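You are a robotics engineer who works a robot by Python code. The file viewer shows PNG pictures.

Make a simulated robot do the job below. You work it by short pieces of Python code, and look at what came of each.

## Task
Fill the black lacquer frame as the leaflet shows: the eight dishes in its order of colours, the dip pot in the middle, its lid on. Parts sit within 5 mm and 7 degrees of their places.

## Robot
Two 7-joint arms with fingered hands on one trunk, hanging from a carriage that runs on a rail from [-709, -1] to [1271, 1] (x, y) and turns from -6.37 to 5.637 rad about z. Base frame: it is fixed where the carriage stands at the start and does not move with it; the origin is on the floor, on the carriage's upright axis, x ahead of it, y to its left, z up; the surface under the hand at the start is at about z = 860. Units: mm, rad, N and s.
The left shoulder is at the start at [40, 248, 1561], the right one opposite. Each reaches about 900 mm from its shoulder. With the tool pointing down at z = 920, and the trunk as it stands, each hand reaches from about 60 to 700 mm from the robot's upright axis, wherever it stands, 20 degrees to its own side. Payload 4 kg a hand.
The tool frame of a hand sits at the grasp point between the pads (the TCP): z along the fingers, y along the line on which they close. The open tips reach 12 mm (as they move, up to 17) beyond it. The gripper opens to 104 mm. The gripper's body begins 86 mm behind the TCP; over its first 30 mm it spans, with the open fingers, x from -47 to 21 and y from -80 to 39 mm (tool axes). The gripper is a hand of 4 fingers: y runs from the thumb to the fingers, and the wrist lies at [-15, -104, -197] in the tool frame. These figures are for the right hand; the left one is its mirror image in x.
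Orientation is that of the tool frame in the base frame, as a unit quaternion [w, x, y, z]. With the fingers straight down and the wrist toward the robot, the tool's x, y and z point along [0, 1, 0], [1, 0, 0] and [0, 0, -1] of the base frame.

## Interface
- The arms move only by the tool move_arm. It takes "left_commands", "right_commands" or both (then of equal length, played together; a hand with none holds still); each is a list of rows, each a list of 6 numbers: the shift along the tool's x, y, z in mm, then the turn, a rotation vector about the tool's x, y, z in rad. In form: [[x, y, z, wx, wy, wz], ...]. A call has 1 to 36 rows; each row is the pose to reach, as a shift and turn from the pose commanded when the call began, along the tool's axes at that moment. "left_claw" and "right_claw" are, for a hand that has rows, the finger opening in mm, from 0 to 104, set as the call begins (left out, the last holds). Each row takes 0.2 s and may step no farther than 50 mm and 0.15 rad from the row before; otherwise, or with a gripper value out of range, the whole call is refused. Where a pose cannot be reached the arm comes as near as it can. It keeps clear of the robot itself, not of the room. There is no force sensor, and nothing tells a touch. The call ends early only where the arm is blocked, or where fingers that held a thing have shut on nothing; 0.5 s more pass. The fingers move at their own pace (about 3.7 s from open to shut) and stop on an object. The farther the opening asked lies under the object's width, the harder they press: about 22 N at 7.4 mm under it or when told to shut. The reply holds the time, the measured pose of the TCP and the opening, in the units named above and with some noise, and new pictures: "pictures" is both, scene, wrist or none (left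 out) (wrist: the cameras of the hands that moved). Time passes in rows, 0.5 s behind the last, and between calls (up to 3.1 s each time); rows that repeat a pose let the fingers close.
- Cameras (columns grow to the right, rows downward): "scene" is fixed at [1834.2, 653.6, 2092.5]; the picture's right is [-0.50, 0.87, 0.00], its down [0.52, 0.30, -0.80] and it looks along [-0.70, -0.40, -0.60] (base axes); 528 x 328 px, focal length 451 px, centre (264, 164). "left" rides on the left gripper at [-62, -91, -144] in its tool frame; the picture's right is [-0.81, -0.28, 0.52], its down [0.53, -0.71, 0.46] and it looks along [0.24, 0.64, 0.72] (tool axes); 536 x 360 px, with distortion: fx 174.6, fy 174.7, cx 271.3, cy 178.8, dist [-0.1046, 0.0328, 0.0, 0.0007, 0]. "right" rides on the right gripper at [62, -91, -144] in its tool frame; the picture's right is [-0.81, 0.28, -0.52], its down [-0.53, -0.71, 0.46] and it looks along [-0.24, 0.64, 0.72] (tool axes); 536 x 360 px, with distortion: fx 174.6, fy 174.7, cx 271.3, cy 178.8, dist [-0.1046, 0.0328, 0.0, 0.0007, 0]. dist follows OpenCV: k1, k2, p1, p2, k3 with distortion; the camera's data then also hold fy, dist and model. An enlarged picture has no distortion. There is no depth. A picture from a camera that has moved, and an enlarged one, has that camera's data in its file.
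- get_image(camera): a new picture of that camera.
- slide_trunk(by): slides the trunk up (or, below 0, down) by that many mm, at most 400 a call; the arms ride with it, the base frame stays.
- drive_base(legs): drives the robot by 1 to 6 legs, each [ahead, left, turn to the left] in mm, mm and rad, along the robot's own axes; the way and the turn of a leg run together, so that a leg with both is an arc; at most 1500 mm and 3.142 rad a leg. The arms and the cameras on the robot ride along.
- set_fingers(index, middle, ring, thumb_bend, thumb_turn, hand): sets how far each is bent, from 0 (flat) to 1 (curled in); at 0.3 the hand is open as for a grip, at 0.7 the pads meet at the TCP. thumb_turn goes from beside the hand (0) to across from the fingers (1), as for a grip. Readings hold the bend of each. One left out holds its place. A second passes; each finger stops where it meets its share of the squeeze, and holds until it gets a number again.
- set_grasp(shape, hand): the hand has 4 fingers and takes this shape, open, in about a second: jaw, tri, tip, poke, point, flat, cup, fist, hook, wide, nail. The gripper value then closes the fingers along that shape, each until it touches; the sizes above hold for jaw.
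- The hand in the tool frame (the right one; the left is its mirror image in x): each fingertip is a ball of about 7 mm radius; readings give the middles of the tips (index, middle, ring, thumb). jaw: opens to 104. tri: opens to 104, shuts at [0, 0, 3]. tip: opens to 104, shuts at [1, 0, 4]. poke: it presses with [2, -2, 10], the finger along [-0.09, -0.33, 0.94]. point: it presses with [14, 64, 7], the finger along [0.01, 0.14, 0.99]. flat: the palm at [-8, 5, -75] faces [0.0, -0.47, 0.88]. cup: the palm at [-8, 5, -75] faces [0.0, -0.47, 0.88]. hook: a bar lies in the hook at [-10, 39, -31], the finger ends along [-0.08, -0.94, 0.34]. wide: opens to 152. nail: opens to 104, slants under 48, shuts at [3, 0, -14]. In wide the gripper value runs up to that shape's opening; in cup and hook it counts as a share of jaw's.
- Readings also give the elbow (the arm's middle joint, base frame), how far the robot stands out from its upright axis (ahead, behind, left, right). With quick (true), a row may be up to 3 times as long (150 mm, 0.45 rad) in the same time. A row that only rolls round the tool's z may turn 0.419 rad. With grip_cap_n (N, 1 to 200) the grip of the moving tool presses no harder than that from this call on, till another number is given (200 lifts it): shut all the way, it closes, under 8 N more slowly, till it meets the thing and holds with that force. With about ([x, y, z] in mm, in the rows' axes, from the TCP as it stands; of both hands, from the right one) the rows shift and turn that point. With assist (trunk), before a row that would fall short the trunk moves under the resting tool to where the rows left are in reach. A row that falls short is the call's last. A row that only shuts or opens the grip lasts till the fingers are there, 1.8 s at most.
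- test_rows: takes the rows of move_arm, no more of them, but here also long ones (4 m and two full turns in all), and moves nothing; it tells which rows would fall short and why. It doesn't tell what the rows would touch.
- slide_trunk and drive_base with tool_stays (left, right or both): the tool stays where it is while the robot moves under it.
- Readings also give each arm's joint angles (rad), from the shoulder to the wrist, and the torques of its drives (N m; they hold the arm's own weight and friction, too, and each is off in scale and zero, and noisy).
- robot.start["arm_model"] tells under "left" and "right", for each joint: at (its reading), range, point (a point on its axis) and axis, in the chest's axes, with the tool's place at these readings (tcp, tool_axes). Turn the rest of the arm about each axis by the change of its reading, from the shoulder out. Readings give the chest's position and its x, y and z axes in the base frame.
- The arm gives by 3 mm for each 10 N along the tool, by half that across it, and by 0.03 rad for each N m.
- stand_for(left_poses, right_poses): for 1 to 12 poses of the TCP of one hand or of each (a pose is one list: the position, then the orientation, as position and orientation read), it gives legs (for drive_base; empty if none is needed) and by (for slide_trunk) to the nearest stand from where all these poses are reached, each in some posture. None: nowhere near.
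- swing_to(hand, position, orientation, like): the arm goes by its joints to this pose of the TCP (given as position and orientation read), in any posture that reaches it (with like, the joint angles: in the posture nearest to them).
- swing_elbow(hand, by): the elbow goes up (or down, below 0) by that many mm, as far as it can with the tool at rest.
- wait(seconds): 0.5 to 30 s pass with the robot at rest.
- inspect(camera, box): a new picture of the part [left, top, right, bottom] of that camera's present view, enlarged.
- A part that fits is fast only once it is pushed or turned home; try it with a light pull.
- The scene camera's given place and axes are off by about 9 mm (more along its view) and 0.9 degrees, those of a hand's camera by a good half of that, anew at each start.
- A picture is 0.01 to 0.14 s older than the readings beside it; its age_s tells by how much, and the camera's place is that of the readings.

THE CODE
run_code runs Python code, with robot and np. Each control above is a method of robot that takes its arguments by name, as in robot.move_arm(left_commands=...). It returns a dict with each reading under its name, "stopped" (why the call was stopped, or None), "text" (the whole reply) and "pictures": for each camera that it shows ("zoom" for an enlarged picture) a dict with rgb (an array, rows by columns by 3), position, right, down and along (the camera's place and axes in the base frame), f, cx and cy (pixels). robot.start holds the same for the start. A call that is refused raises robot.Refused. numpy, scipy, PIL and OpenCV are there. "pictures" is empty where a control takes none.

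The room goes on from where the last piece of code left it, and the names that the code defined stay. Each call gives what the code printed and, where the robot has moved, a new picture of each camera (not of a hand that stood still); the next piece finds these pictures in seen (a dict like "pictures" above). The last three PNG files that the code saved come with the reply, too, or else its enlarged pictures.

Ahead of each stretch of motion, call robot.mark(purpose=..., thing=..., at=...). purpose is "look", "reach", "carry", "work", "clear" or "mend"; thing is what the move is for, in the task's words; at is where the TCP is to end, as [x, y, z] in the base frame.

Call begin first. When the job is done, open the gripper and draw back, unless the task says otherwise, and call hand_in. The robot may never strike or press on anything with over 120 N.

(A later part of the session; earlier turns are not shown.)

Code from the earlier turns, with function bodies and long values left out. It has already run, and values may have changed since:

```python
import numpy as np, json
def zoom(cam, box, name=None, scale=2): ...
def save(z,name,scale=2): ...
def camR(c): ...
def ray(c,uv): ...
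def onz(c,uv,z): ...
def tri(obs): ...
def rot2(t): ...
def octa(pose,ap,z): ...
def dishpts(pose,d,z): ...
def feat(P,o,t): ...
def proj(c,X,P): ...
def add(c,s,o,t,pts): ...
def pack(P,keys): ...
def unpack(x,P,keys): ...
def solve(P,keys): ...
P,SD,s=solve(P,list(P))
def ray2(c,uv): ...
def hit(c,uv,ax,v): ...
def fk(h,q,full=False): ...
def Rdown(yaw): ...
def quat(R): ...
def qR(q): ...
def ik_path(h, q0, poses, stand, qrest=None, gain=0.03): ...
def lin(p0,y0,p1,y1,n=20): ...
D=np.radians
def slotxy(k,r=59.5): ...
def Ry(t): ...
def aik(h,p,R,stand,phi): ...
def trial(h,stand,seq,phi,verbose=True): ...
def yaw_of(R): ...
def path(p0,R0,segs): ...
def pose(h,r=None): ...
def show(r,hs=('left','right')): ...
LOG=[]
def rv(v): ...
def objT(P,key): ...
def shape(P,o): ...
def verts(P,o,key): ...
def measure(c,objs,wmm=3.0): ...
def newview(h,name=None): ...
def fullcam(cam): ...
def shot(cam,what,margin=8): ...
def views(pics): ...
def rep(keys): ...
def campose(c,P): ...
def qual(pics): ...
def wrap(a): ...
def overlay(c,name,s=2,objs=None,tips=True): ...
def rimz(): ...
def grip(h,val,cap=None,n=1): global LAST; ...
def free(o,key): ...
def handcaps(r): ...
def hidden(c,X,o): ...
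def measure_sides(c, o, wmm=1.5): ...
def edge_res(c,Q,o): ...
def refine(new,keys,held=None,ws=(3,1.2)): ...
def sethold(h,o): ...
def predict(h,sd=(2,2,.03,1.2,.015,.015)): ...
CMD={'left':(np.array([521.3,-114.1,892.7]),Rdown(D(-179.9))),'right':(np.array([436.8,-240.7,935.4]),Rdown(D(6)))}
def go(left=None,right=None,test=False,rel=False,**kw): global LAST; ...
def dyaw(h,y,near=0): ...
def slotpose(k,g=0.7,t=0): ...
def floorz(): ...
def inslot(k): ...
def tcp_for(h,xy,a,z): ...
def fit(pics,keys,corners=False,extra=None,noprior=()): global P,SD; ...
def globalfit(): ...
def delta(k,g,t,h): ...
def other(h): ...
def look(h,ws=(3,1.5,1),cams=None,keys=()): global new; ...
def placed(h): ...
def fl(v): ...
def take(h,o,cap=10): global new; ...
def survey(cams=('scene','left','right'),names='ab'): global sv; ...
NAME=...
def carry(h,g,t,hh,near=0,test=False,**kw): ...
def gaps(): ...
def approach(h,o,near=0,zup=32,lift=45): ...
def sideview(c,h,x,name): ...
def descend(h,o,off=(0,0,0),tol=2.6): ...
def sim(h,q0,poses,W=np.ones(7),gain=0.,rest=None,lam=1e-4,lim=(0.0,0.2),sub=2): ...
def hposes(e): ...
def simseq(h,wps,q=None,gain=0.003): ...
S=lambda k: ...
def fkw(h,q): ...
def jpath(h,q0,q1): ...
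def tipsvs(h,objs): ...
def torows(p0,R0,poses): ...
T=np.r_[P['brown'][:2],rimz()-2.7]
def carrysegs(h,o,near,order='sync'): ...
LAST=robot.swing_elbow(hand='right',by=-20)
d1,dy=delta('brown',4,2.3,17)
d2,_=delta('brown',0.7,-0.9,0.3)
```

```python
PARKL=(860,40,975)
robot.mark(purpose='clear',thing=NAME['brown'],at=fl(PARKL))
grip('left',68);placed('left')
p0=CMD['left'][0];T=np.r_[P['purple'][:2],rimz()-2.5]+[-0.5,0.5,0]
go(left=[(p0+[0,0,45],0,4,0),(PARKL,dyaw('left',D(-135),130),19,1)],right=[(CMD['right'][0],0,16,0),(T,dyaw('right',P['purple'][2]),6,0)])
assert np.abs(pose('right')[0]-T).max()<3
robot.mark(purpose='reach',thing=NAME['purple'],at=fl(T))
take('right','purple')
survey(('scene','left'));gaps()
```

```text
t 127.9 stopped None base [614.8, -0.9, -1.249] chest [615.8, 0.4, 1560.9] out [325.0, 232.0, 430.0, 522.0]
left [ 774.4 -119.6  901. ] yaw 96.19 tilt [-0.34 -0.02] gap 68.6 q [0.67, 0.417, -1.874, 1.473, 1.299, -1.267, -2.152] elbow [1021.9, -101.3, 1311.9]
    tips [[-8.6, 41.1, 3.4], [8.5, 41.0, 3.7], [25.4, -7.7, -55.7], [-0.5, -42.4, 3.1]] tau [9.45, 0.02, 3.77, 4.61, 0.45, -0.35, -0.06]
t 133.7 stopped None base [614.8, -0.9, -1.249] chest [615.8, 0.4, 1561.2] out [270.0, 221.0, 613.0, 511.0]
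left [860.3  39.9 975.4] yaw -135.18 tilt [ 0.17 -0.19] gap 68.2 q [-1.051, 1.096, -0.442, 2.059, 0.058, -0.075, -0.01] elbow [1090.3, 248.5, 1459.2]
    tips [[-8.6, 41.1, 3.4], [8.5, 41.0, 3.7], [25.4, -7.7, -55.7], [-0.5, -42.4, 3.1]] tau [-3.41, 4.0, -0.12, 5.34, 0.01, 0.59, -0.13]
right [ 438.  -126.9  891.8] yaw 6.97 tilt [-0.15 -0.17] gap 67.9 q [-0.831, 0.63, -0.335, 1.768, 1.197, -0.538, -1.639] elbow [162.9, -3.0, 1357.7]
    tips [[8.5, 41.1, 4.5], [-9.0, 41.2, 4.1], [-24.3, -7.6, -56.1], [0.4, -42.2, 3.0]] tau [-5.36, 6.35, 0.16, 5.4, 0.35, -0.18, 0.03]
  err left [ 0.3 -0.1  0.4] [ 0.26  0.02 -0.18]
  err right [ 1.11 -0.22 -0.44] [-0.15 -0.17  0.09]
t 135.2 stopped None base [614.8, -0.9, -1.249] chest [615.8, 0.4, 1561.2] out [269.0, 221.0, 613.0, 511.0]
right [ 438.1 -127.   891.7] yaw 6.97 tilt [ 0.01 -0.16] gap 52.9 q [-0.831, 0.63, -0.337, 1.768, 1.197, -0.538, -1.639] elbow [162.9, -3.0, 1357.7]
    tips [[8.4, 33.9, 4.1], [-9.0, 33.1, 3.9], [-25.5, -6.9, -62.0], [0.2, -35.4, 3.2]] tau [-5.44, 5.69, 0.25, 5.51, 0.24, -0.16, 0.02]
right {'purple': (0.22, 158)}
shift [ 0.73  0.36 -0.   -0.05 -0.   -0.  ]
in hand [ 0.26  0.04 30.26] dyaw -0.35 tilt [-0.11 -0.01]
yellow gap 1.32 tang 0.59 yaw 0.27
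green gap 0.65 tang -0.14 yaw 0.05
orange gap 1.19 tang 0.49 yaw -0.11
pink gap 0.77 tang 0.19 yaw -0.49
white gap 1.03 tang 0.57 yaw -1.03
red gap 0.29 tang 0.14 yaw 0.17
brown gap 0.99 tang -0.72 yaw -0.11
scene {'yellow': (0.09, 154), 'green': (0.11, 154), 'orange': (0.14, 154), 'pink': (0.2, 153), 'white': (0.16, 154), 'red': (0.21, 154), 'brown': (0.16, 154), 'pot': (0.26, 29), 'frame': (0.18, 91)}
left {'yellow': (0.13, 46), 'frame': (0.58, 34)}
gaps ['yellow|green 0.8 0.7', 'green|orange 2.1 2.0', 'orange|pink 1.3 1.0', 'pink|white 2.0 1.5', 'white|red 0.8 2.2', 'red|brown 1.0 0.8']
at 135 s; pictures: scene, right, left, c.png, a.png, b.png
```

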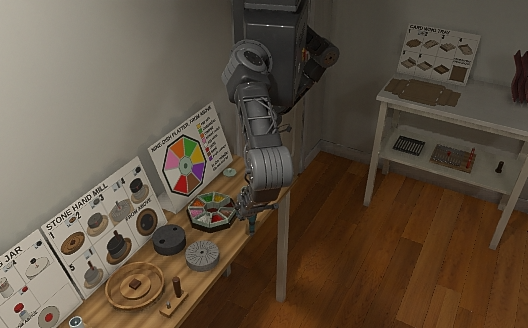

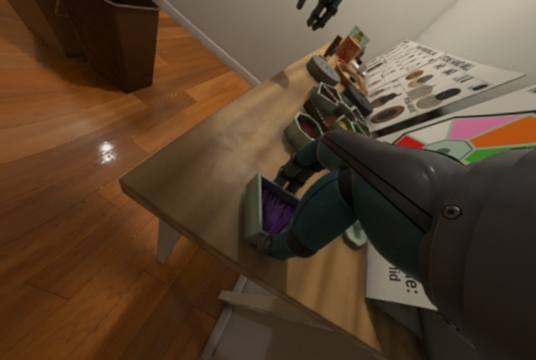

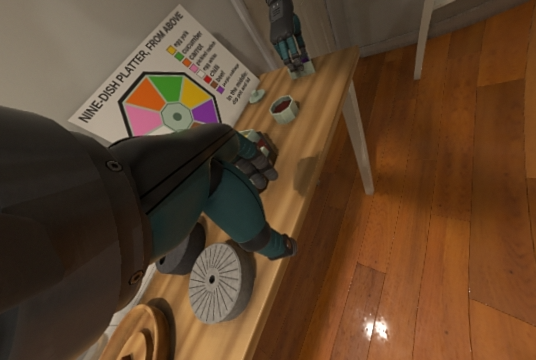

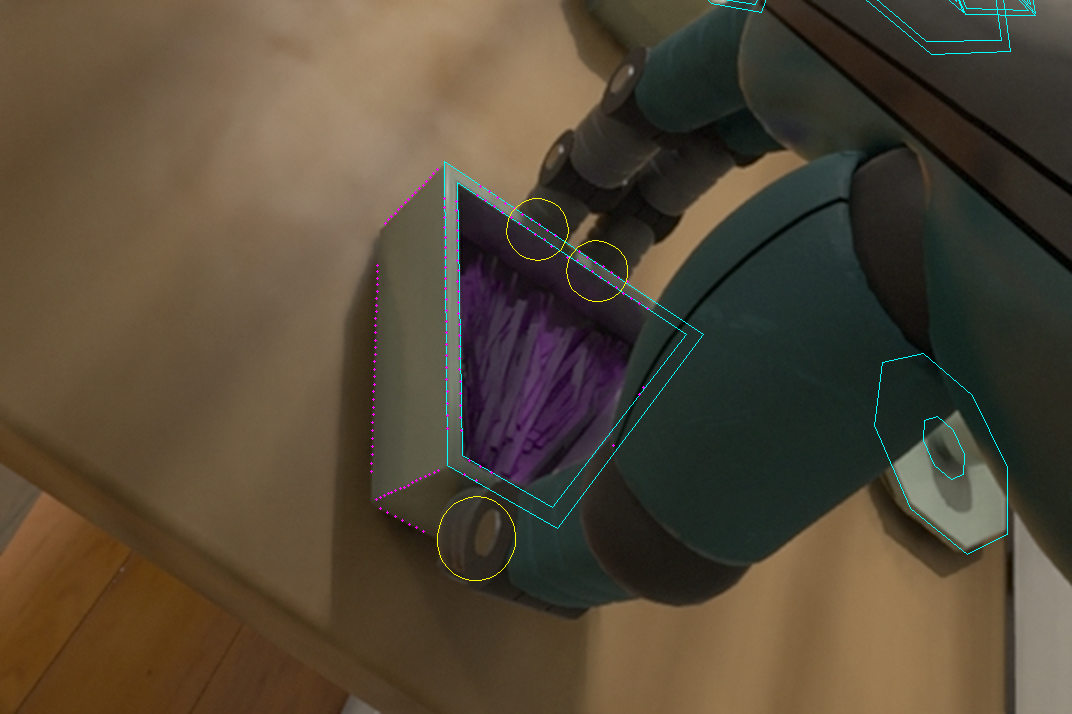

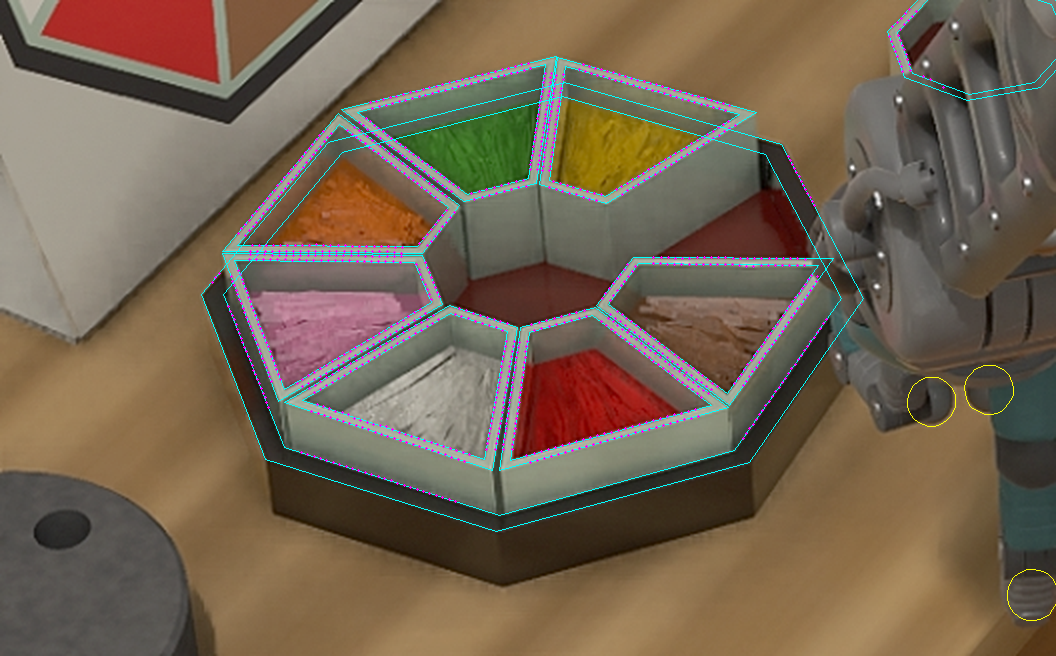

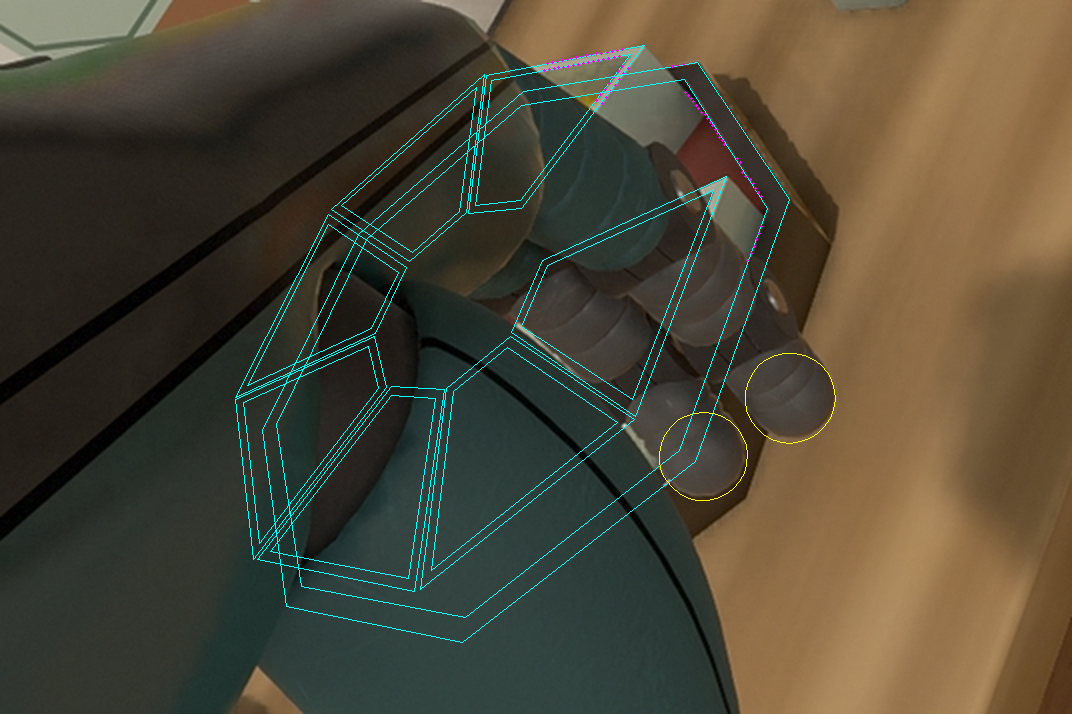

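```python
carry('right',-9,1.0,25,near=134)
look('right',(4,1.5,1),cams=['scene']);gaps()
```

```text
turn 134.93620516929548 20 [ 725.65 -137.26  924.62]
t 141.1 stopped None base [614.8, -0.9, -1.249] chest [615.8, 0.4, 1561.0] out [307.0, 156.0, 613.0, 311.0]
right [ 726.  -137.7  924.5] yaw 141.80 tilt [ 0.15 -0.05] gap 52.2 q [0.408, -0.113, -1.529, 1.059, 0.876, -1.693, -2.407] elbow [494.2, -216.8, 1269.4]
    tips [[8.5, 33.9, 4.2], [-9.0, 33.1, 3.9], [-25.1, -4.4, -65.7], [0.2, -35.4, 3.2]] tau [7.88, -10.45, 1.88, 6.27, 0.45, -0.93, 0.04]
  err right [ 0.35 -0.44 -0.12] [-0.05 -0.15 -0.01]
purple_54 [ 726.27 -138.94    2.48  893.81   -0.02    0.01] +- [0.14 0.13 0.   0.13 0.   0.01] yaw 142.31
v54right [-0.64 -1.08  0.34 -0.07 -0.72 -1.88] +- [0.2  0.21 0.11 1.2  1.1  0.46] 
right {'yellow': (0.43, 145), 'green': (0.17, 44), 'purple': (0.42, 133), 'pot': (0.39, 44), 'frame': (3.09, 29)}
right {'yellow': (0.29, 146), 'green': (0.29, 150), 'orange': (0.27, 102), 'pink': (0.54, 42), 'white': (0.27, 69), 'red': (0.1, 154), 'brown': (0.17, 60), 'purple': (0.29, 142), 'frame': (1.05, 74)}
scene {'yellow': (0.32, 67), 'green': (0.15, 154), 'orange': (0.17, 154), 'pink': (0.19, 153), 'white': (0.17, 153), 'red': (0.2, 154), 'brown': (0.21, 153), 'purple': (0.12, 118), 'pot': (3.47, 5), 'frame': (0.17, 79)}
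purple gap -7.43 tang 1.67 yaw 0.84 above floor 24.45 tilt [1.22 0.05]
in hand [ 0.83 -0.9  30.69] dyaw 0.51 tilt [-0.99  0.72]
gaps ['yellow|green 0.8 0.7', 'green|orange 2.1 2.0', 'orange|pink 1.3 1.0', 'pink|white 2.0 1.5', 'white|red 0.8 2.2', 'red|brown 1.0 0.8', 'brown|purple 6.5 7.6', 'purple|yellow 3.8 3.3']
at 141 s; pictures: scene, right, a.png, b.png
```

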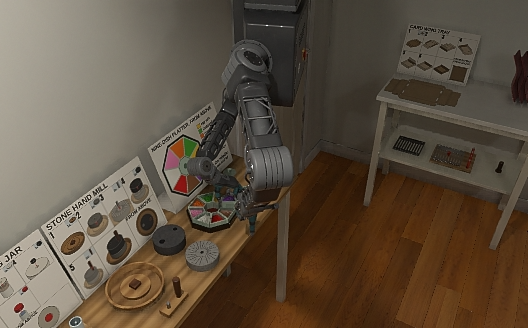

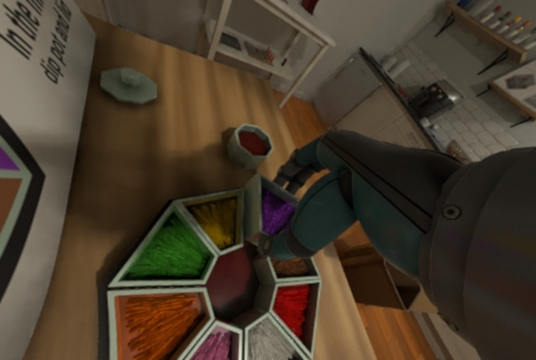

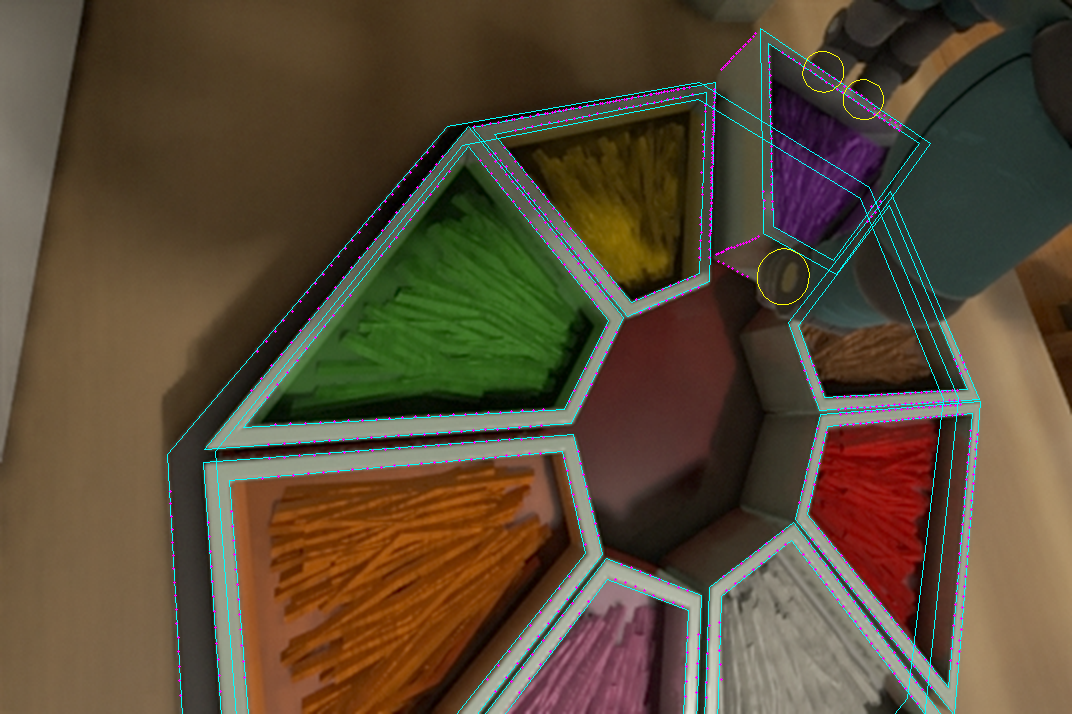

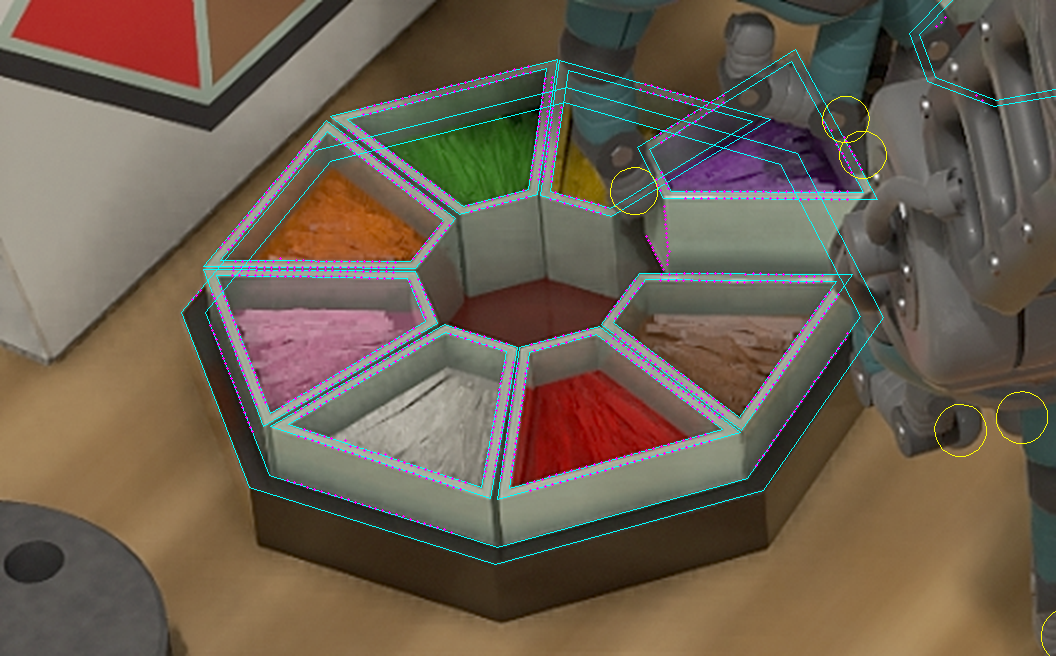

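```python
d1,dy=delta('purple',2.3,0.1,19.0)
go(right=[(d1,dy*0.8,4,0)],rel=True)
look('right',cams=['scene']);gaps()
```

```text
t 142.1 stopped None base [614.8, -0.9, -1.249] chest [615.8, 0.4, 1561.0] out [314.0, 156.0, 613.0, 313.0]
right [ 735.2 -142.2  918.6] yaw 141.29 tilt [0. 0.] gap 52.2 q [0.417, -0.152, -1.522, 0.983, 0.88, -1.674, -2.431] elbow [509.7, -211.5, 1271.3]
    tips [[8.5, 33.9, 4.2], [-9.0, 33.1, 3.9], [-25.1, -4.4, -65.7], [0.2, -35.4, 3.2]] tau [8.15, -11.71, 1.84, 5.99, 0.41, -0.77, 0.01]
  err right [ 0.96 -0.1  -0.57] [0.   0.   0.15]
purple_55 [ 734.74 -143.59    2.47  888.47   -0.01    0.01] +- [0.15 0.17 0.   0.13 0.   0.  ] yaw 141.58
v55right [ 0.56 -0.49 -0.3   2.85  1.54 -0.17] +- [0.2  0.21 0.13 1.33 1.15 0.45] 
right {'yellow': (0.47, 154), 'green': (0.34, 60), 'brown': (0.3, 38), 'purple': (0.21, 107), 'pot': (0.21, 22), 'frame': (0.99, 19)}
right {'yellow': (0.29, 138), 'green': (0.29, 152), 'orange': (0.16, 120), 'pink': (0.53, 58), 'white': (0.27, 79), 'red': (0.13, 154), 'brown': (0.16, 38), 'purple': (0.2, 109), 'frame': (0.95, 71)}
scene {'yellow': (0.1, 20), 'green': (0.13, 106), 'orange': (0.2, 154), 'pink': (0.21, 153), 'white': (0.2, 153), 'red': (0.17, 154), 'brown': (0.37, 154), 'purple': (0.37, 107), 'pot': (1.8, 10), 'frame': (0.2, 79)}
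purple gap 2.10 tang 0.03 yaw 0.12 above floor 19.11 tilt [0.74 0.06]
in hand [ 1.37 -0.52 30.13] dyaw 0.30 tilt [-0.62  0.42]
gaps ['yellow|green 0.8 0.7', 'green|orange 2.1 2.0', 'orange|pink 1.3 1.0', 'pink|white 2.0 1.5', 'white|red 0.8 2.2', 'red|brown 1.0 0.8', 'brown|purple 1.6 1.9', 'purple|yellow 1.3 1.6']
at 142 s; pictures: scene, right, a.png, b.png
```

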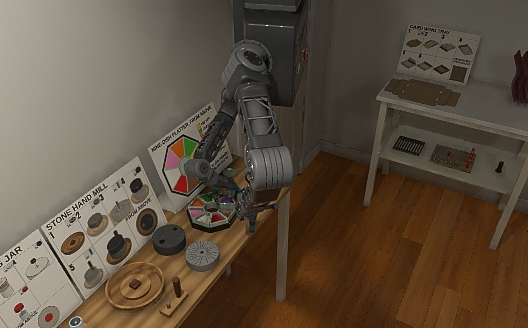

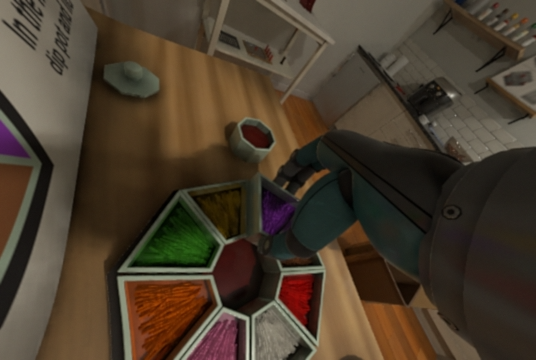

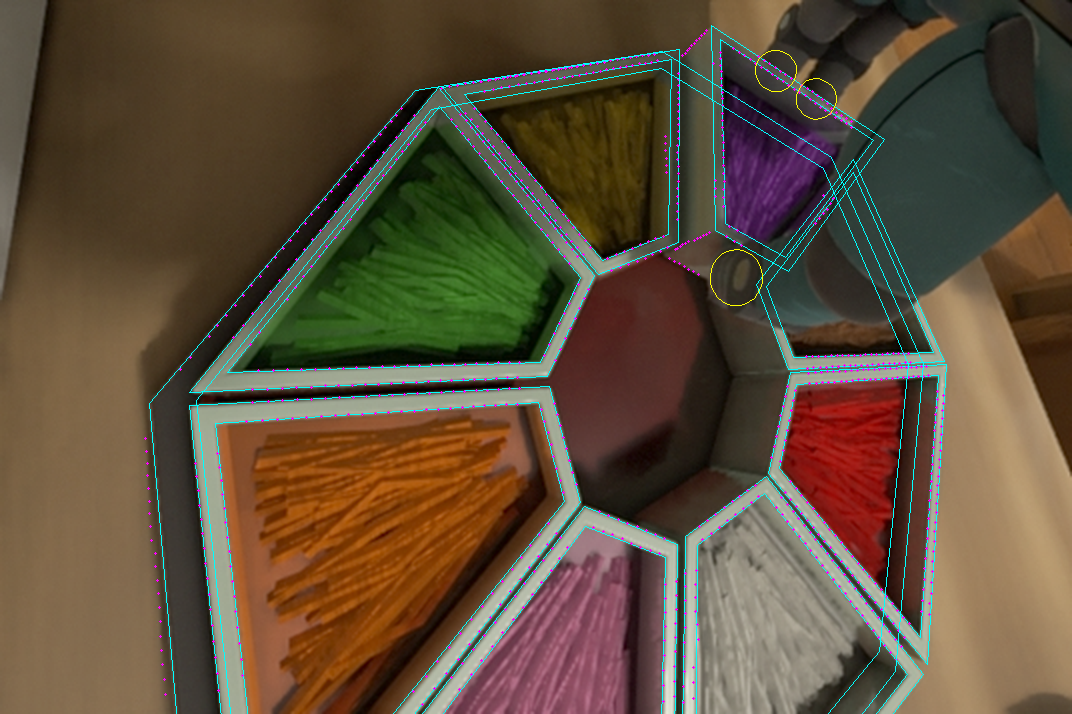

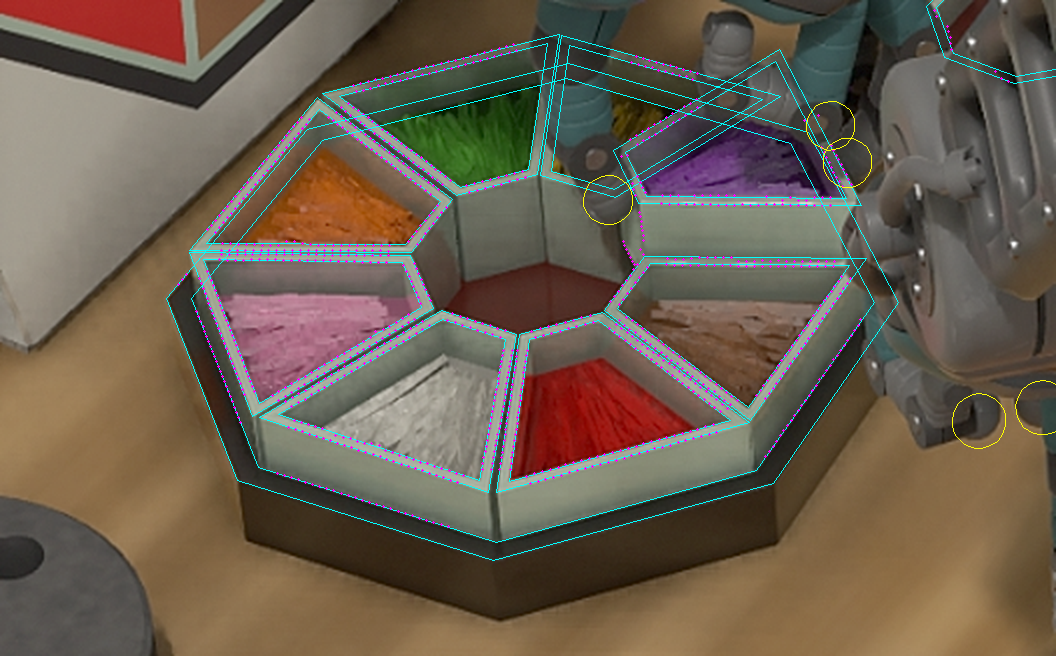

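```python
d1,dy=delta('purple',2.1,0.1,9);d2,_=delta('purple',0.4,0.1,0.1)
go(right=[(d1,0,3,0),(d2,0,3,1.2)],rel=True)
look('right',cams=['scene']);gaps()
```

```text
t 143.9 stopped None base [614.8, -0.9, -1.249] chest [615.0, 0.6, 1560.6] out [313.0, 156.0, 613.0, 314.0]
right [ 731.8 -141.5  899.7] yaw 141.29 tilt [0. 0.] gap 52.2 q [0.508, -0.194, -1.716, 0.878, 1.077, -1.543, -2.424] elbow [526.6, -229.4, 1286.5]
    tips [[8.5, 33.9, 4.2], [-9.0, 33.1, 3.9], [-25.1, -4.4, -65.7], [0.2, -35.4, 3.2]] tau [7.71, -10.85, 2.28, 5.16, 0.38, -0.78, 0.01]
  err right [-1.06 -0.41 -0.46] [0.   0.   0.15]
purple_56 [ 733.39 -143.24    2.47  869.52   -0.01    0.  ] +- [0.21 0.22 0.01 0.14 0.01 0.01] yaw 141.38
v56right [ 0.65 -0.23 -0.64  0.5  -0.08  0.01] +- [0.18 0.18 0.1  1.19 1.15 0.46] 
right {'yellow': (0.33, 151), 'green': (0.21, 60), 'brown': (0.29, 16), 'purple': (0.19, 97)}
right {'yellow': (0.2, 154), 'green': (0.35, 153), 'orange': (0.19, 106), 'pink': (0.54, 46), 'white': (0.23, 74), 'red': (0.12, 154), 'brown': (0.18, 44), 'purple': (0.19, 102), 'frame': (0.83, 44)}
scene {'yellow': (0.57, 30), 'green': (0.17, 126), 'orange': (0.18, 154), 'pink': (0.18, 151), 'white': (0.15, 154), 'red': (0.22, 154), 'brown': (0.22, 154), 'purple': (0.23, 85), 'pot': (0.35, 14), 'frame': (0.23, 79)}
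purple gap 0.82 tang 0.60 yaw -0.09 above floor 0.16 tilt [0.49 0.14]
in hand [ 0.37 -2.33 30.18] dyaw 0.09 tilt [-0.47  0.19]
gaps ['yellow|green 0.8 0.7', 'green|orange 2.1 2.0', 'orange|pink 1.3 1.0', 'pink|white 2.0 1.5', 'white|red 0.8 2.2', 'red|brown 1.0 0.8', 'brown|purple 2.7 2.8', 'purple|yellow 1.2 1.7']
at 144 s; pictures: scene, right, a.png, b.png
```

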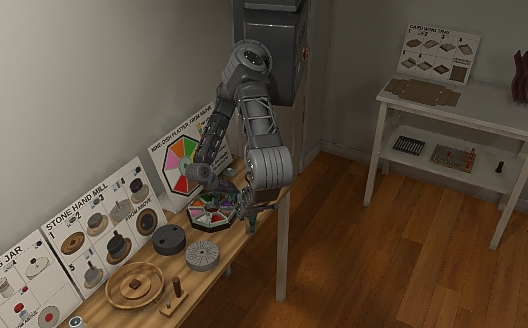

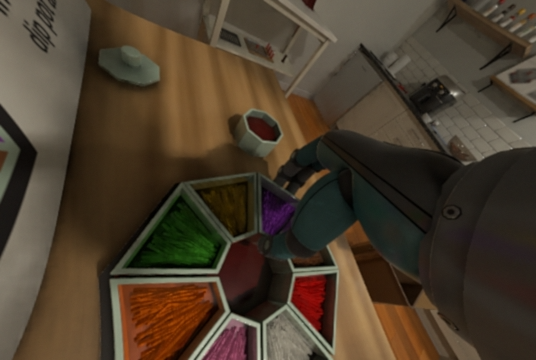

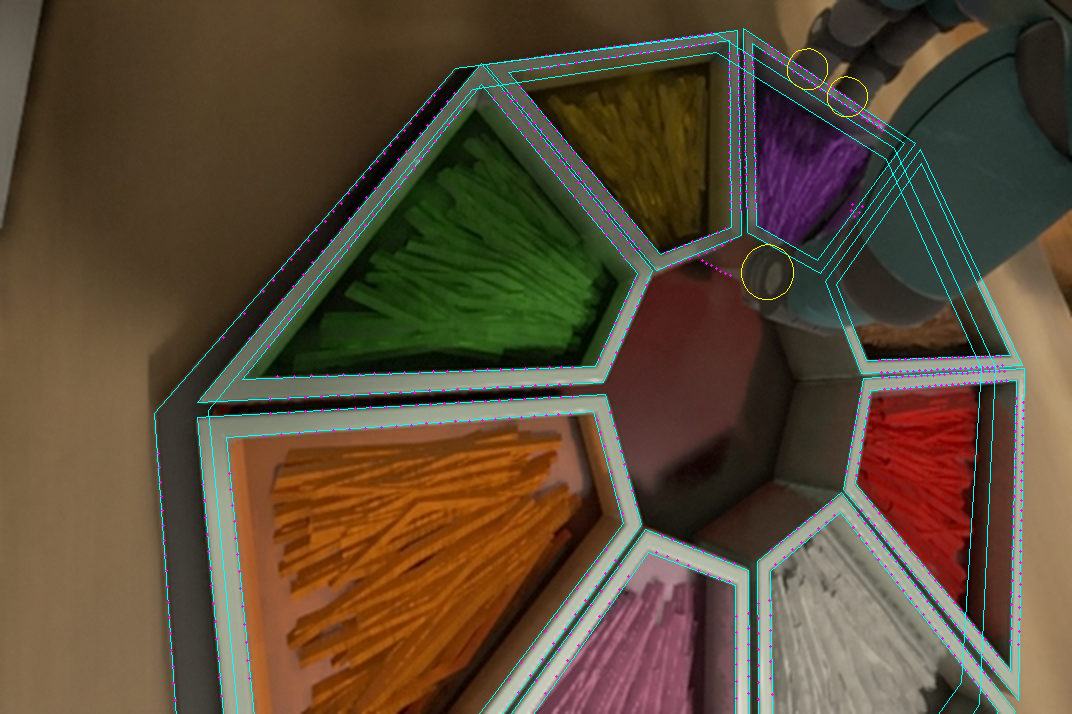

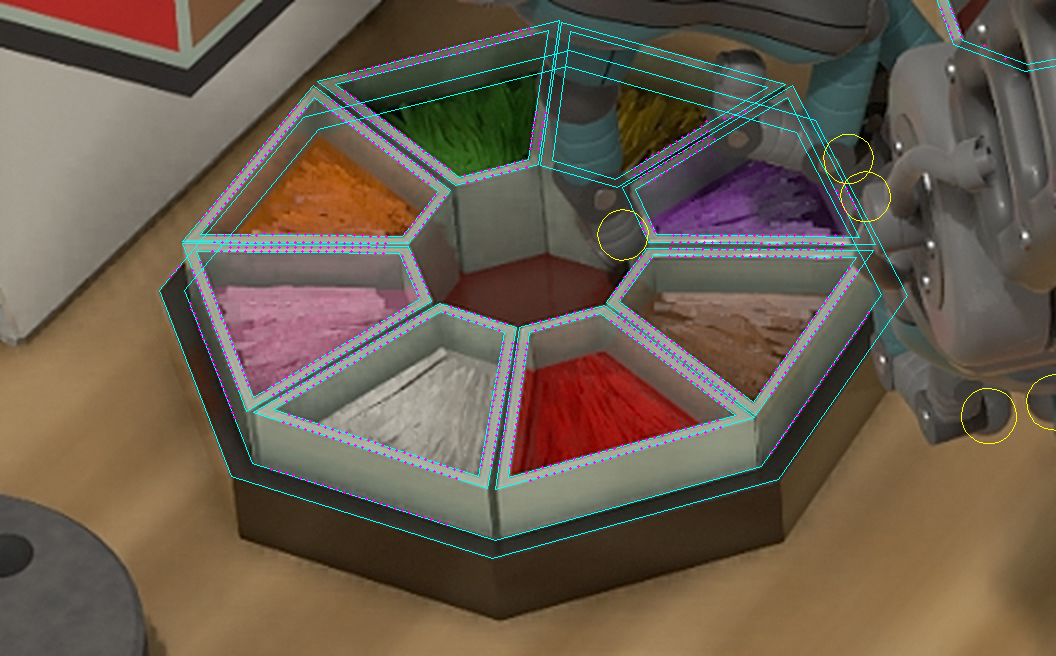

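```python
C=(*P['frame'][:2],940)
for g in (0,0.005):
    simseq('right',[('up',CMD['right'][0]+[0,0,45],0),('lid',(521,-267,915),-147),('lid place',C,0),('away',(520,-150,1000),0)],gain=g)
    simseq('left',[('pot',(612,-115,925),-45),('centre',C,6),('park',(860,40,975),40)],gain=g)
a=shot('right',['lid',np.r_[P['lid'][:2],P['zt'][0]+27]],6);b=shot('left',['lid',np.r_[P['lid'][:2],P['zt'][0]+27]],3);save(a,'a.png');save(b,'b.png');LIDA,LIDB=a,b
```

```text
up           141 [ 0.55 -0.11 -1.69  1.12  1.1  -1.65 -2.3 ] elbow [ 506. -251. 1287.] min y -251.0
lid          -5 [-0.26  0.84 -0.8   1.78  0.86 -0.41 -0.69] elbow [ 165. -150. 1329.] min y -269.0
lid place    -5 [-0.25  0.11 -0.84  1.61  0.13 -0.75 -0.41] elbow [ 361.  -61. 1240.] min y -146.0
away         -5 [-0.74  0.87 -0.59  2.19  0.34 -0.49 -0.36] elbow [ 126.  -65. 1379.] min y -65.0
pot          -180 [ 0.19  0.48 -1.48  1.7   0.68 -0.7  -0.74] elbow [ 999.   26. 1264.] min y 26.0
centre       -174 [ 0.37  0.81 -1.42  1.75  1.2  -0.61 -1.08] elbow [1096.   22. 1332.] min y 22.0
park         -133 [-1.08  1.07 -0.41  2.06  0.1  -0.07 -0.06] elbow [1086.  256. 1457.] min y 27.0
up           141 [ 0.5  -0.1  -1.62  1.12  1.02 -1.69 -2.33] elbow [ 501. -240. 1279.] min y -241.0
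lid          -5 [-0.43  0.68 -0.54  1.78  0.92 -0.55 -0.94] elbow [ 183.  -96. 1311.] min y -247.0
lid place    -5 [-0.36  0.   -0.7   1.61  0.13 -0.77 -0.61] elbow [ 382.  -23. 1248.] min y -93.0
away         -5 [-0.85  0.74 -0.45  2.19  0.48 -0.55 -0.63] elbow [ 141.  -20. 1375.] min y -21.0
pot          -180 [ 0.2   0.49 -1.5   1.7   0.68 -0.69 -0.73] elbow [1001.   21. 1265.] min y 21.0
centre       -174 [ 0.37  0.81 -1.43  1.75  1.2  -0.61 -1.08] elbow [1096.   22. 1333.] min y 19.0
park         -133 [-1.08  1.07 -0.41  2.06  0.08 -0.07 -0.05] elbow [1086.  256. 1457.] min y 28.0
at 144 s; pictures: a.png, b.png
```

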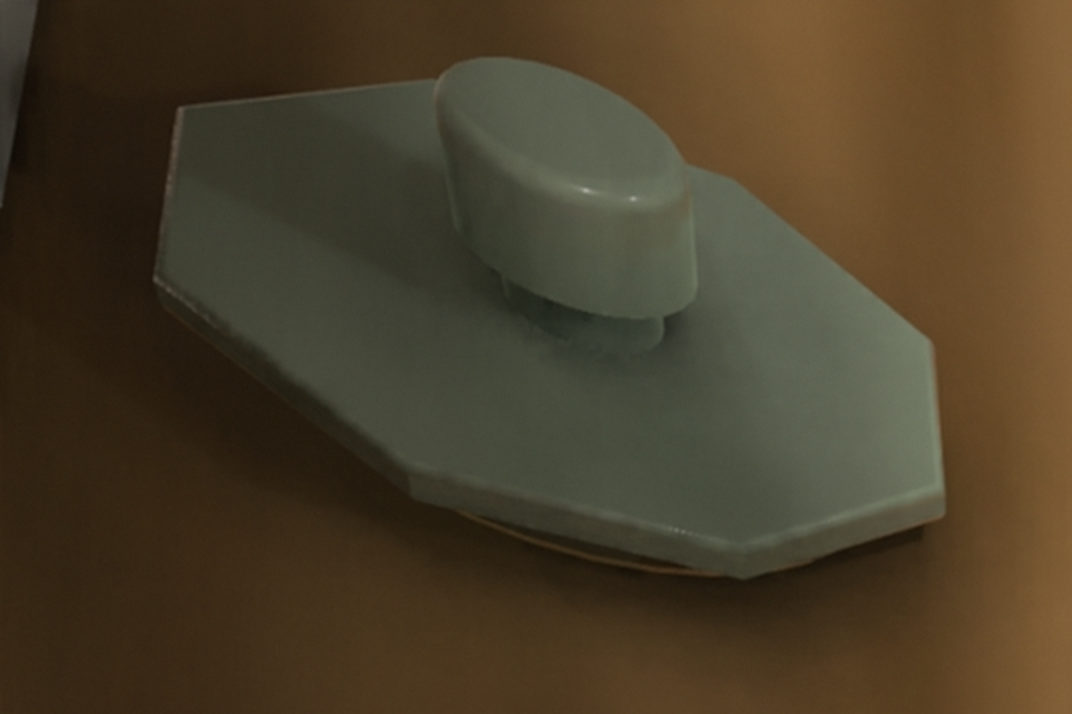

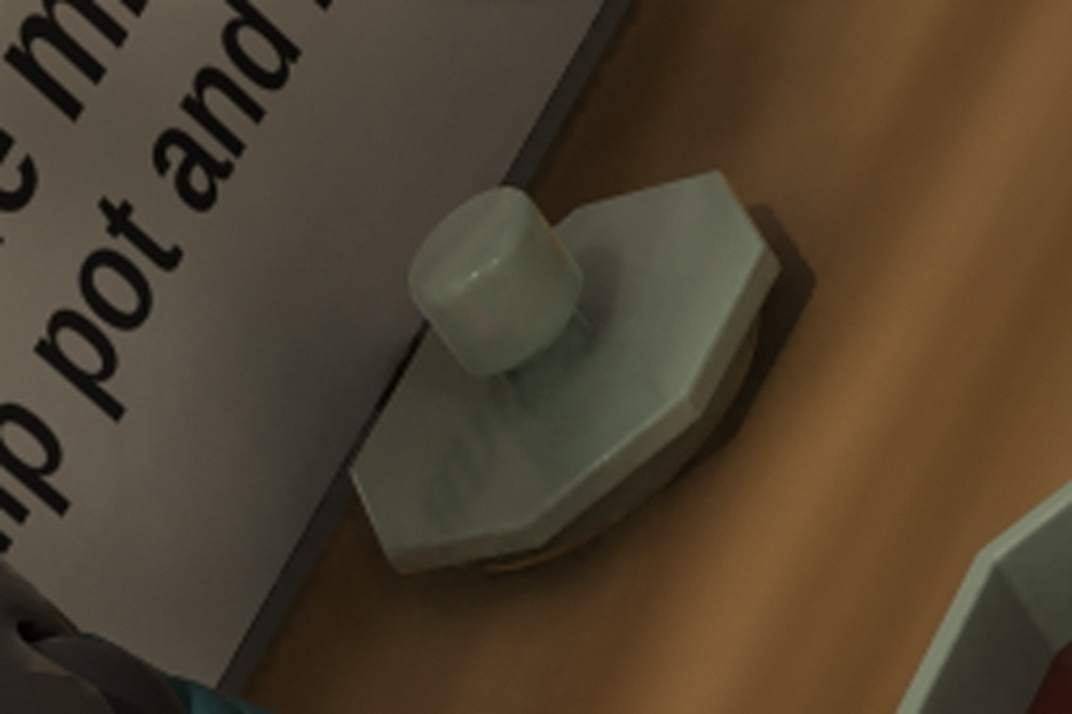

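```python
def leafclear(h,segs):
    p,R=CMD[h];s=1 if h=='right' else -1;n=np.array([0,1,0.315])/np.hypot(1,.315);out={}
    for name,v,rad in (('wrist',[-15*s,-104,-197],72),('palm',[-25*s,-20,-100],25),('ring',[-27*s,35,-45],10),('knuckle',[0,50,-30],15),('cam',[62*s,-91,-144],20)):
        out[name]=round(float(min((q+Q@v-[0,-314,861.5])@n-rad for q,Q in path(p,R,segs))),1)
    return out
robot.mark(purpose='clear',thing=NAME['purple'],at=fl(CMD['right'][0]+[0,0,45]))
grip('right',68);placed('right')
p0=CMD['right'][0];zt=P['zt'][0]
sr=[(p0+[0,0,45],0,4,0),((530,-170,950),dyaw('right',D(-8),-140),22,1),((*P['lid'][:2],zt+58),0,8,6)]
print(leafclear('right',sr));assert min(leafclear('right',sr).values())>20
o_=sim('right',LAST['right_joint angles'],path(*CMD['right'],sr));E=np.array([a[1] for a in o_]);print(o_[-1][0],E[:,1].min());assert E[:,1].min()>-330
T=np.r_[P['pot'][:2],rimz()]
robot.mark(purpose='reach',thing=NAME['pot'],at=fl(T))
go(right=sr,left=[(CMD['left'][0],0,20,0),(T+[0,0,28],dyaw('left',P['pot'][2]+np.pi),12,0)],left_claw=70)
survey(('scene','right'));gaps()
new=[shot('left',['pot'],25),shot('right',['pot',pose('left')[0]],10)];refine(new,[]);qual(new);tipsvs('left',['pot']);overlay(new[0],'c.png')
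```

```text
t 145.1 stopped None base [614.8, -0.9, -1.249] chest [615.0, 0.6, 1560.6] out [313.0, 156.0, 613.0, 314.0]
right [ 731.7 -141.4  899.7] yaw 141.29 tilt [0. 0.] gap 68.3 q [0.506, -0.194, -1.714, 0.878, 1.077, -1.543, -2.424] elbow [526.6, -229.4, 1286.5]
    tips [[9.2, 40.8, 3.9], [-8.8, 40.8, 4.0], [-25.2, -6.8, -56.9], [0.0, -42.4, 2.7]] tau [8.12, -11.17, 1.97, 4.72, 0.39, -0.73, 0.0]
{'wrist': 48.4, 'palm': 45.7, 'ring': 35.0, 'knuckle': 49.0, 'cam': 101.0}
[-0.25  0.86 -0.82  1.8   0.78 -0.39 -0.56] -263.341620541195
t 152.1 stopped None base [614.8, -0.9, -1.249] chest [615.0, 0.6, 1560.2] out [280.0, 94.0, 438.0, 556.0]
left [ 611.2 -115.6  923.4] yaw -179.84 tilt [ 0.08 -0.08] gap 68.9 q [0.188, 0.48, -1.487, 1.688, 0.686, -0.691, -0.742] elbow [996.6, 24.3, 1264.5]
    tips [[-8.6, 41.1, 3.4], [8.5, 41.0, 3.7], [25.4, -7.7, -55.7], [-0.7, -43.1, 2.3]] tau [3.17, -0.91, 1.9, 6.9, 0.28, 0.58, 0.01]
right [ 521.5 -267.8  920. ] yaw -8.03 tilt [ 0.08 -0.09] gap 68.4 q [-0.297, 0.827, -0.761, 1.794, 0.808, -0.414, -0.634] elbow [163.7, -143.5, 1328.3]
    tips [[9.2, 40.8, 3.9], [-8.8, 40.8, 4.0], [-24.3, -6.8, -54.8], [0.5, -42.9, 3.7]] tau [2.13, 9.4, 1.62, 6.07, 0.23, 0.68, -0.01]
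  err left [-1.05  0.17  0.66] [ 0.08 -0.08  0.13]
  err right [ 0.32 -0.12  0.51] [-0.08  0.09 -0.03]
yellow gap 1.39 tang 0.65 yaw 0.24
green gap 0.69 tang -0.13 yaw 0.04
orange gap 1.25 tang 0.53 yaw -0.11
pink gap 0.77 tang 0.19 yaw -0.54
white gap 0.99 tang 0.54 yaw -1.09
red gap 0.24 tang 0.15 yaw 0.14
brown gap 0.92 tang -0.80 yaw -0.14
purple gap 0.68 tang 0.02 yaw 0.01
scene {'yellow': (0.24, 62), 'green': (0.16, 98), 'orange': (0.12, 154), 'pink': (0.2, 153), 'white': (0.14, 154), 'red': (0.22, 154), 'brown': (0.18, 154), 'purple': (0.13, 131), 'pot': (0.13, 27), 'frame': (0.23, 109)}
right {'yellow': (0.12, 154), 'green': (0.21, 154), 'orange': (0.21, 154), 'pink': (0.24, 154), 'white': (0.29, 153), 'red': (0.14, 130), 'brown': (0.23, 81), 'purple': (0.08, 109), 'pot': (0.22, 63), 'frame': (0.36, 66)}
gaps ['yellow|green 0.7 0.6', 'green|orange 2.1 2.0', 'orange|pink 1.2 0.9', 'pink|white 2.0 1.5', 'white|red 0.9 2.3', 'red|brown 0.9 0.7', 'brown|purple 2.2 2.5', 'purple|yellow 1.9 2.2']
left {'pot': (0.11, 87)}
right {'purple': (0.13, 20), 'pot': (0.14, 60), 'frame': (0.54, 13)}
TCP by vision [ 611.95 -116.31  923.16] minus command [-0.3  -0.54  0.42]
pot [[-12.6, -29.7], [-29.9, -12.5], [-29.9, 11.8], [-12.7, 29.1], [11.6, 29.2], [28.9, 12.0], [28.9, -12.4], [11.7, -29.6]]
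at 152 s; pictures: scene, right, left, a.png, b.png, c.png
```

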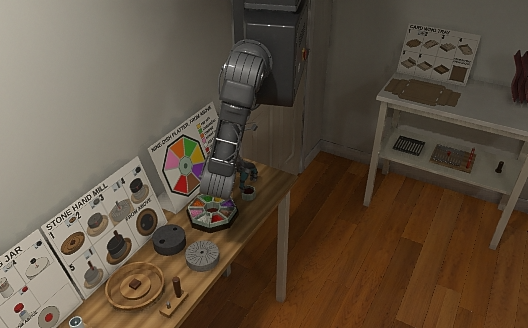

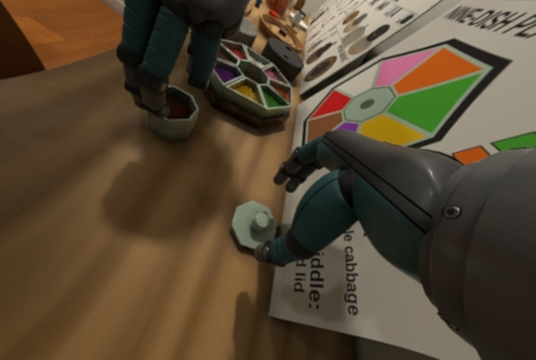

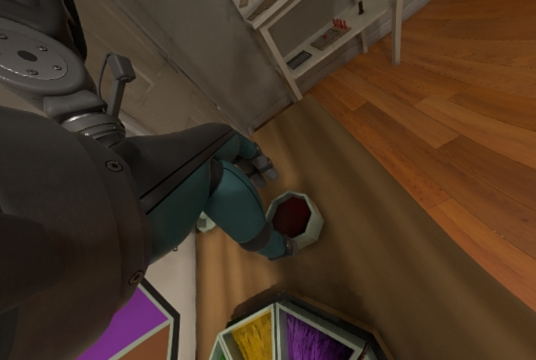

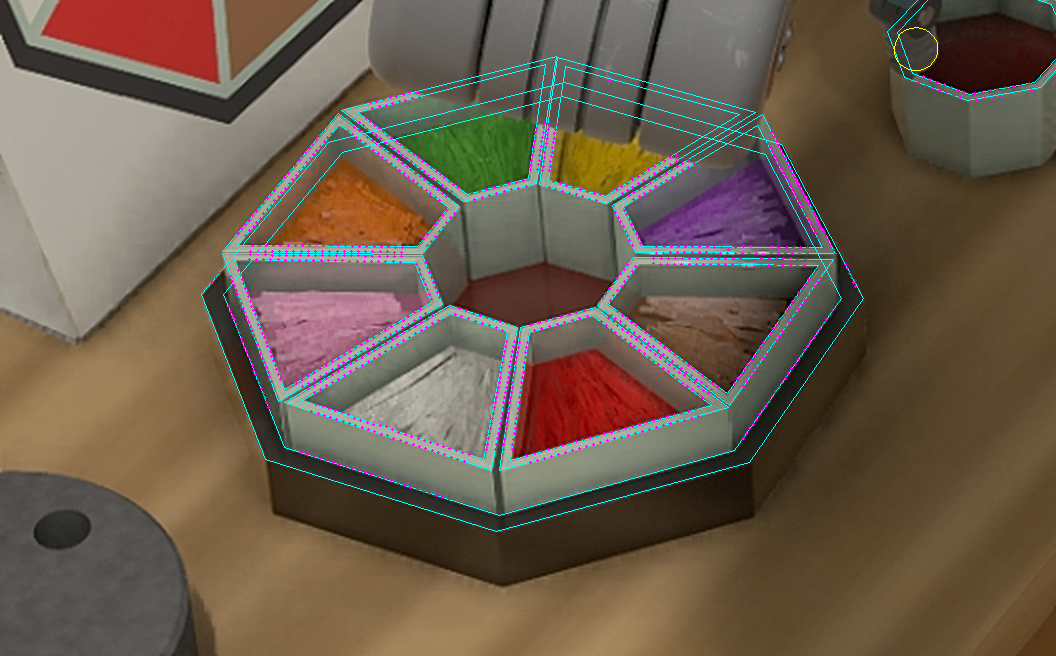

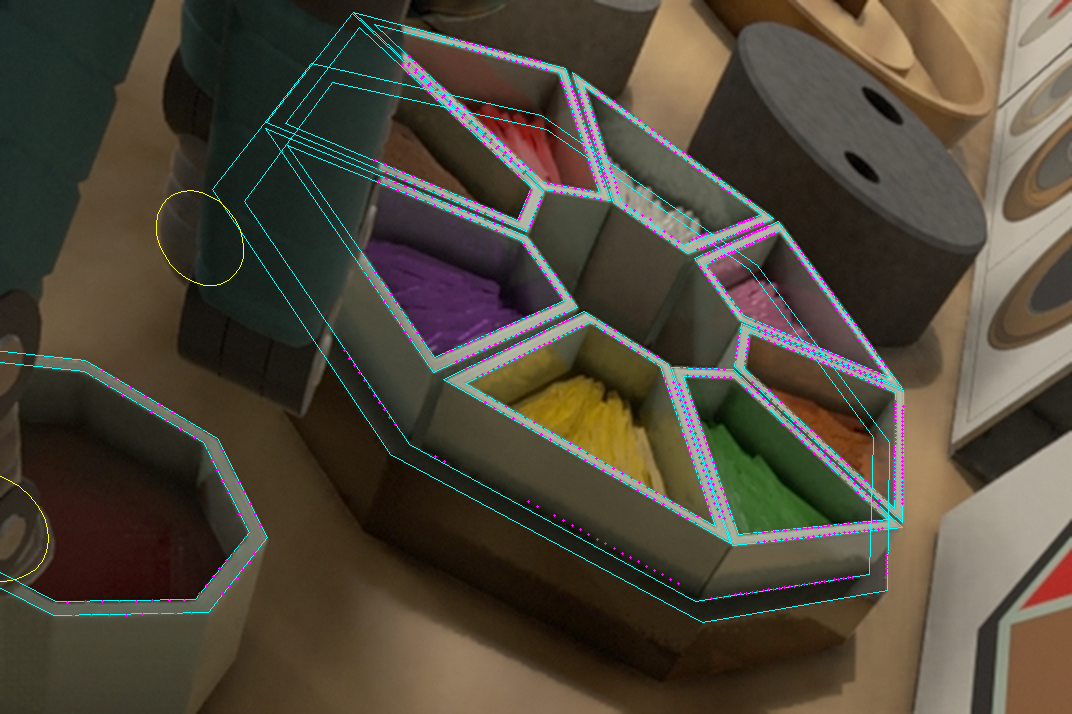

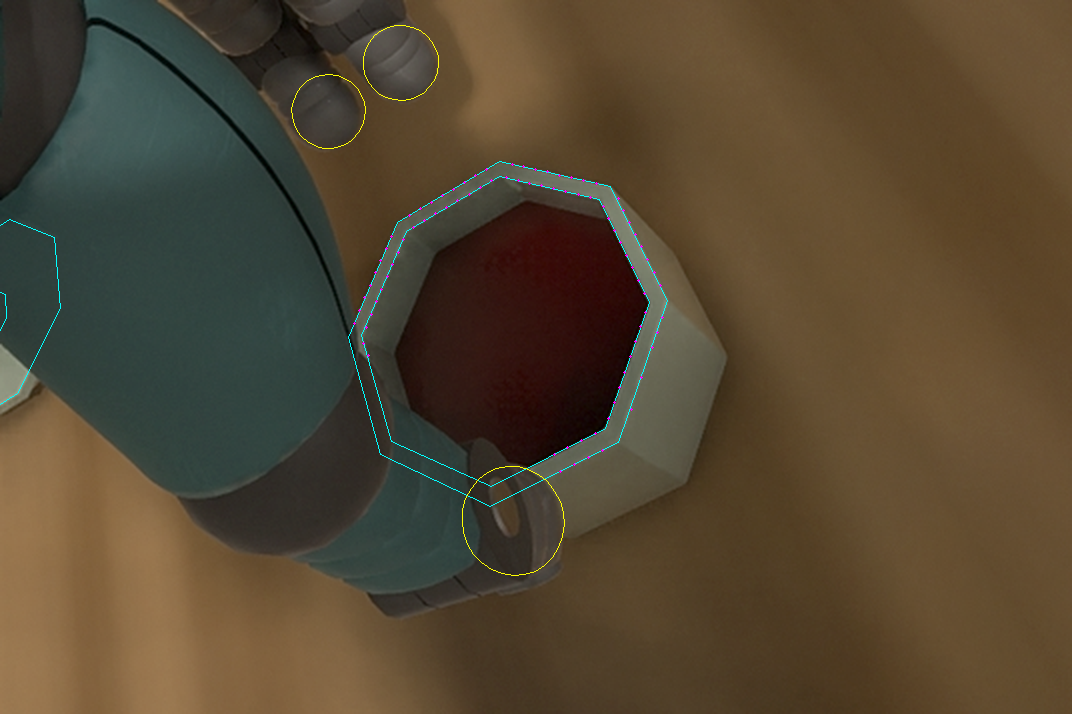

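```python
T=np.r_[P['pot'][:2],zt+P['potd'][1]+0.4]+[0.3,0.3,0]
go(left=[(T,0,5,0)]);assert np.abs(pose('left')[0]-T).max()<2.6
take('left','pot')
c=shot('right',['pot',pose('left')[0]+[0,0,15]],12);c2=shot('scene',['pot',pose('left')[0]+[0,0,15]],8);refine([c,c2],[]);overlay(c,'a.png',objs=[]);overlay(c2,'b.png',objs=[])
```

```text
t 153.5 stopped None base [614.8, -0.9, -1.249] chest [614.9, 0.6, 1560.2] out [280.0, 94.0, 428.0, 556.0]
left [ 612.6 -115.4  894.3] yaw -179.84 tilt [-0.16 -0.  ] gap 68.9 q [0.192, 0.443, -1.506, 1.576, 0.731, -0.623, -0.801] elbow [989.6, 19.2, 1263.2]
    tips [[-8.6, 41.1, 3.4], [8.5, 41.0, 3.7], [25.4, -7.7, -55.7], [-0.7, -43.1, 2.3]] tau [3.9, -1.3, 2.07, 7.14, 0.2, 0.38, -0.03]
  err left [ 0.05  0.07 -0.8 ] [-0.    0.16  0.13]
t 155.2 stopped None base [614.8, -0.9, -1.249] chest [615.0, 0.6, 1560.2] out [280.0, 94.0, 428.0, 556.0]
left [ 612.7 -115.2  894.3] yaw -179.84 tilt [-0.08  0.08] gap 53.8 q [0.19, 0.443, -1.506, 1.576, 0.731, -0.623, -0.799] elbow [989.6, 19.2, 1263.2]
    tips [[-9.3, 33.9, 3.8], [7.5, 34.5, 3.8], [25.6, -7.4, -62.4], [0.7, -34.9, 2.3]] tau [4.08, -2.01, 1.81, 7.14, 0.42, 0.51, -0.08]
left {'pot': (0.16, 142)}
shift [-0.85  0.78 -0.   -0.04  0.   -0.  ]
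in hand [-0.26  1.26 32.85] dyaw 179.77 tilt [ 0.03 -0.05]
at 155 s; pictures: scene, left, c.png, a.png, b.png
```

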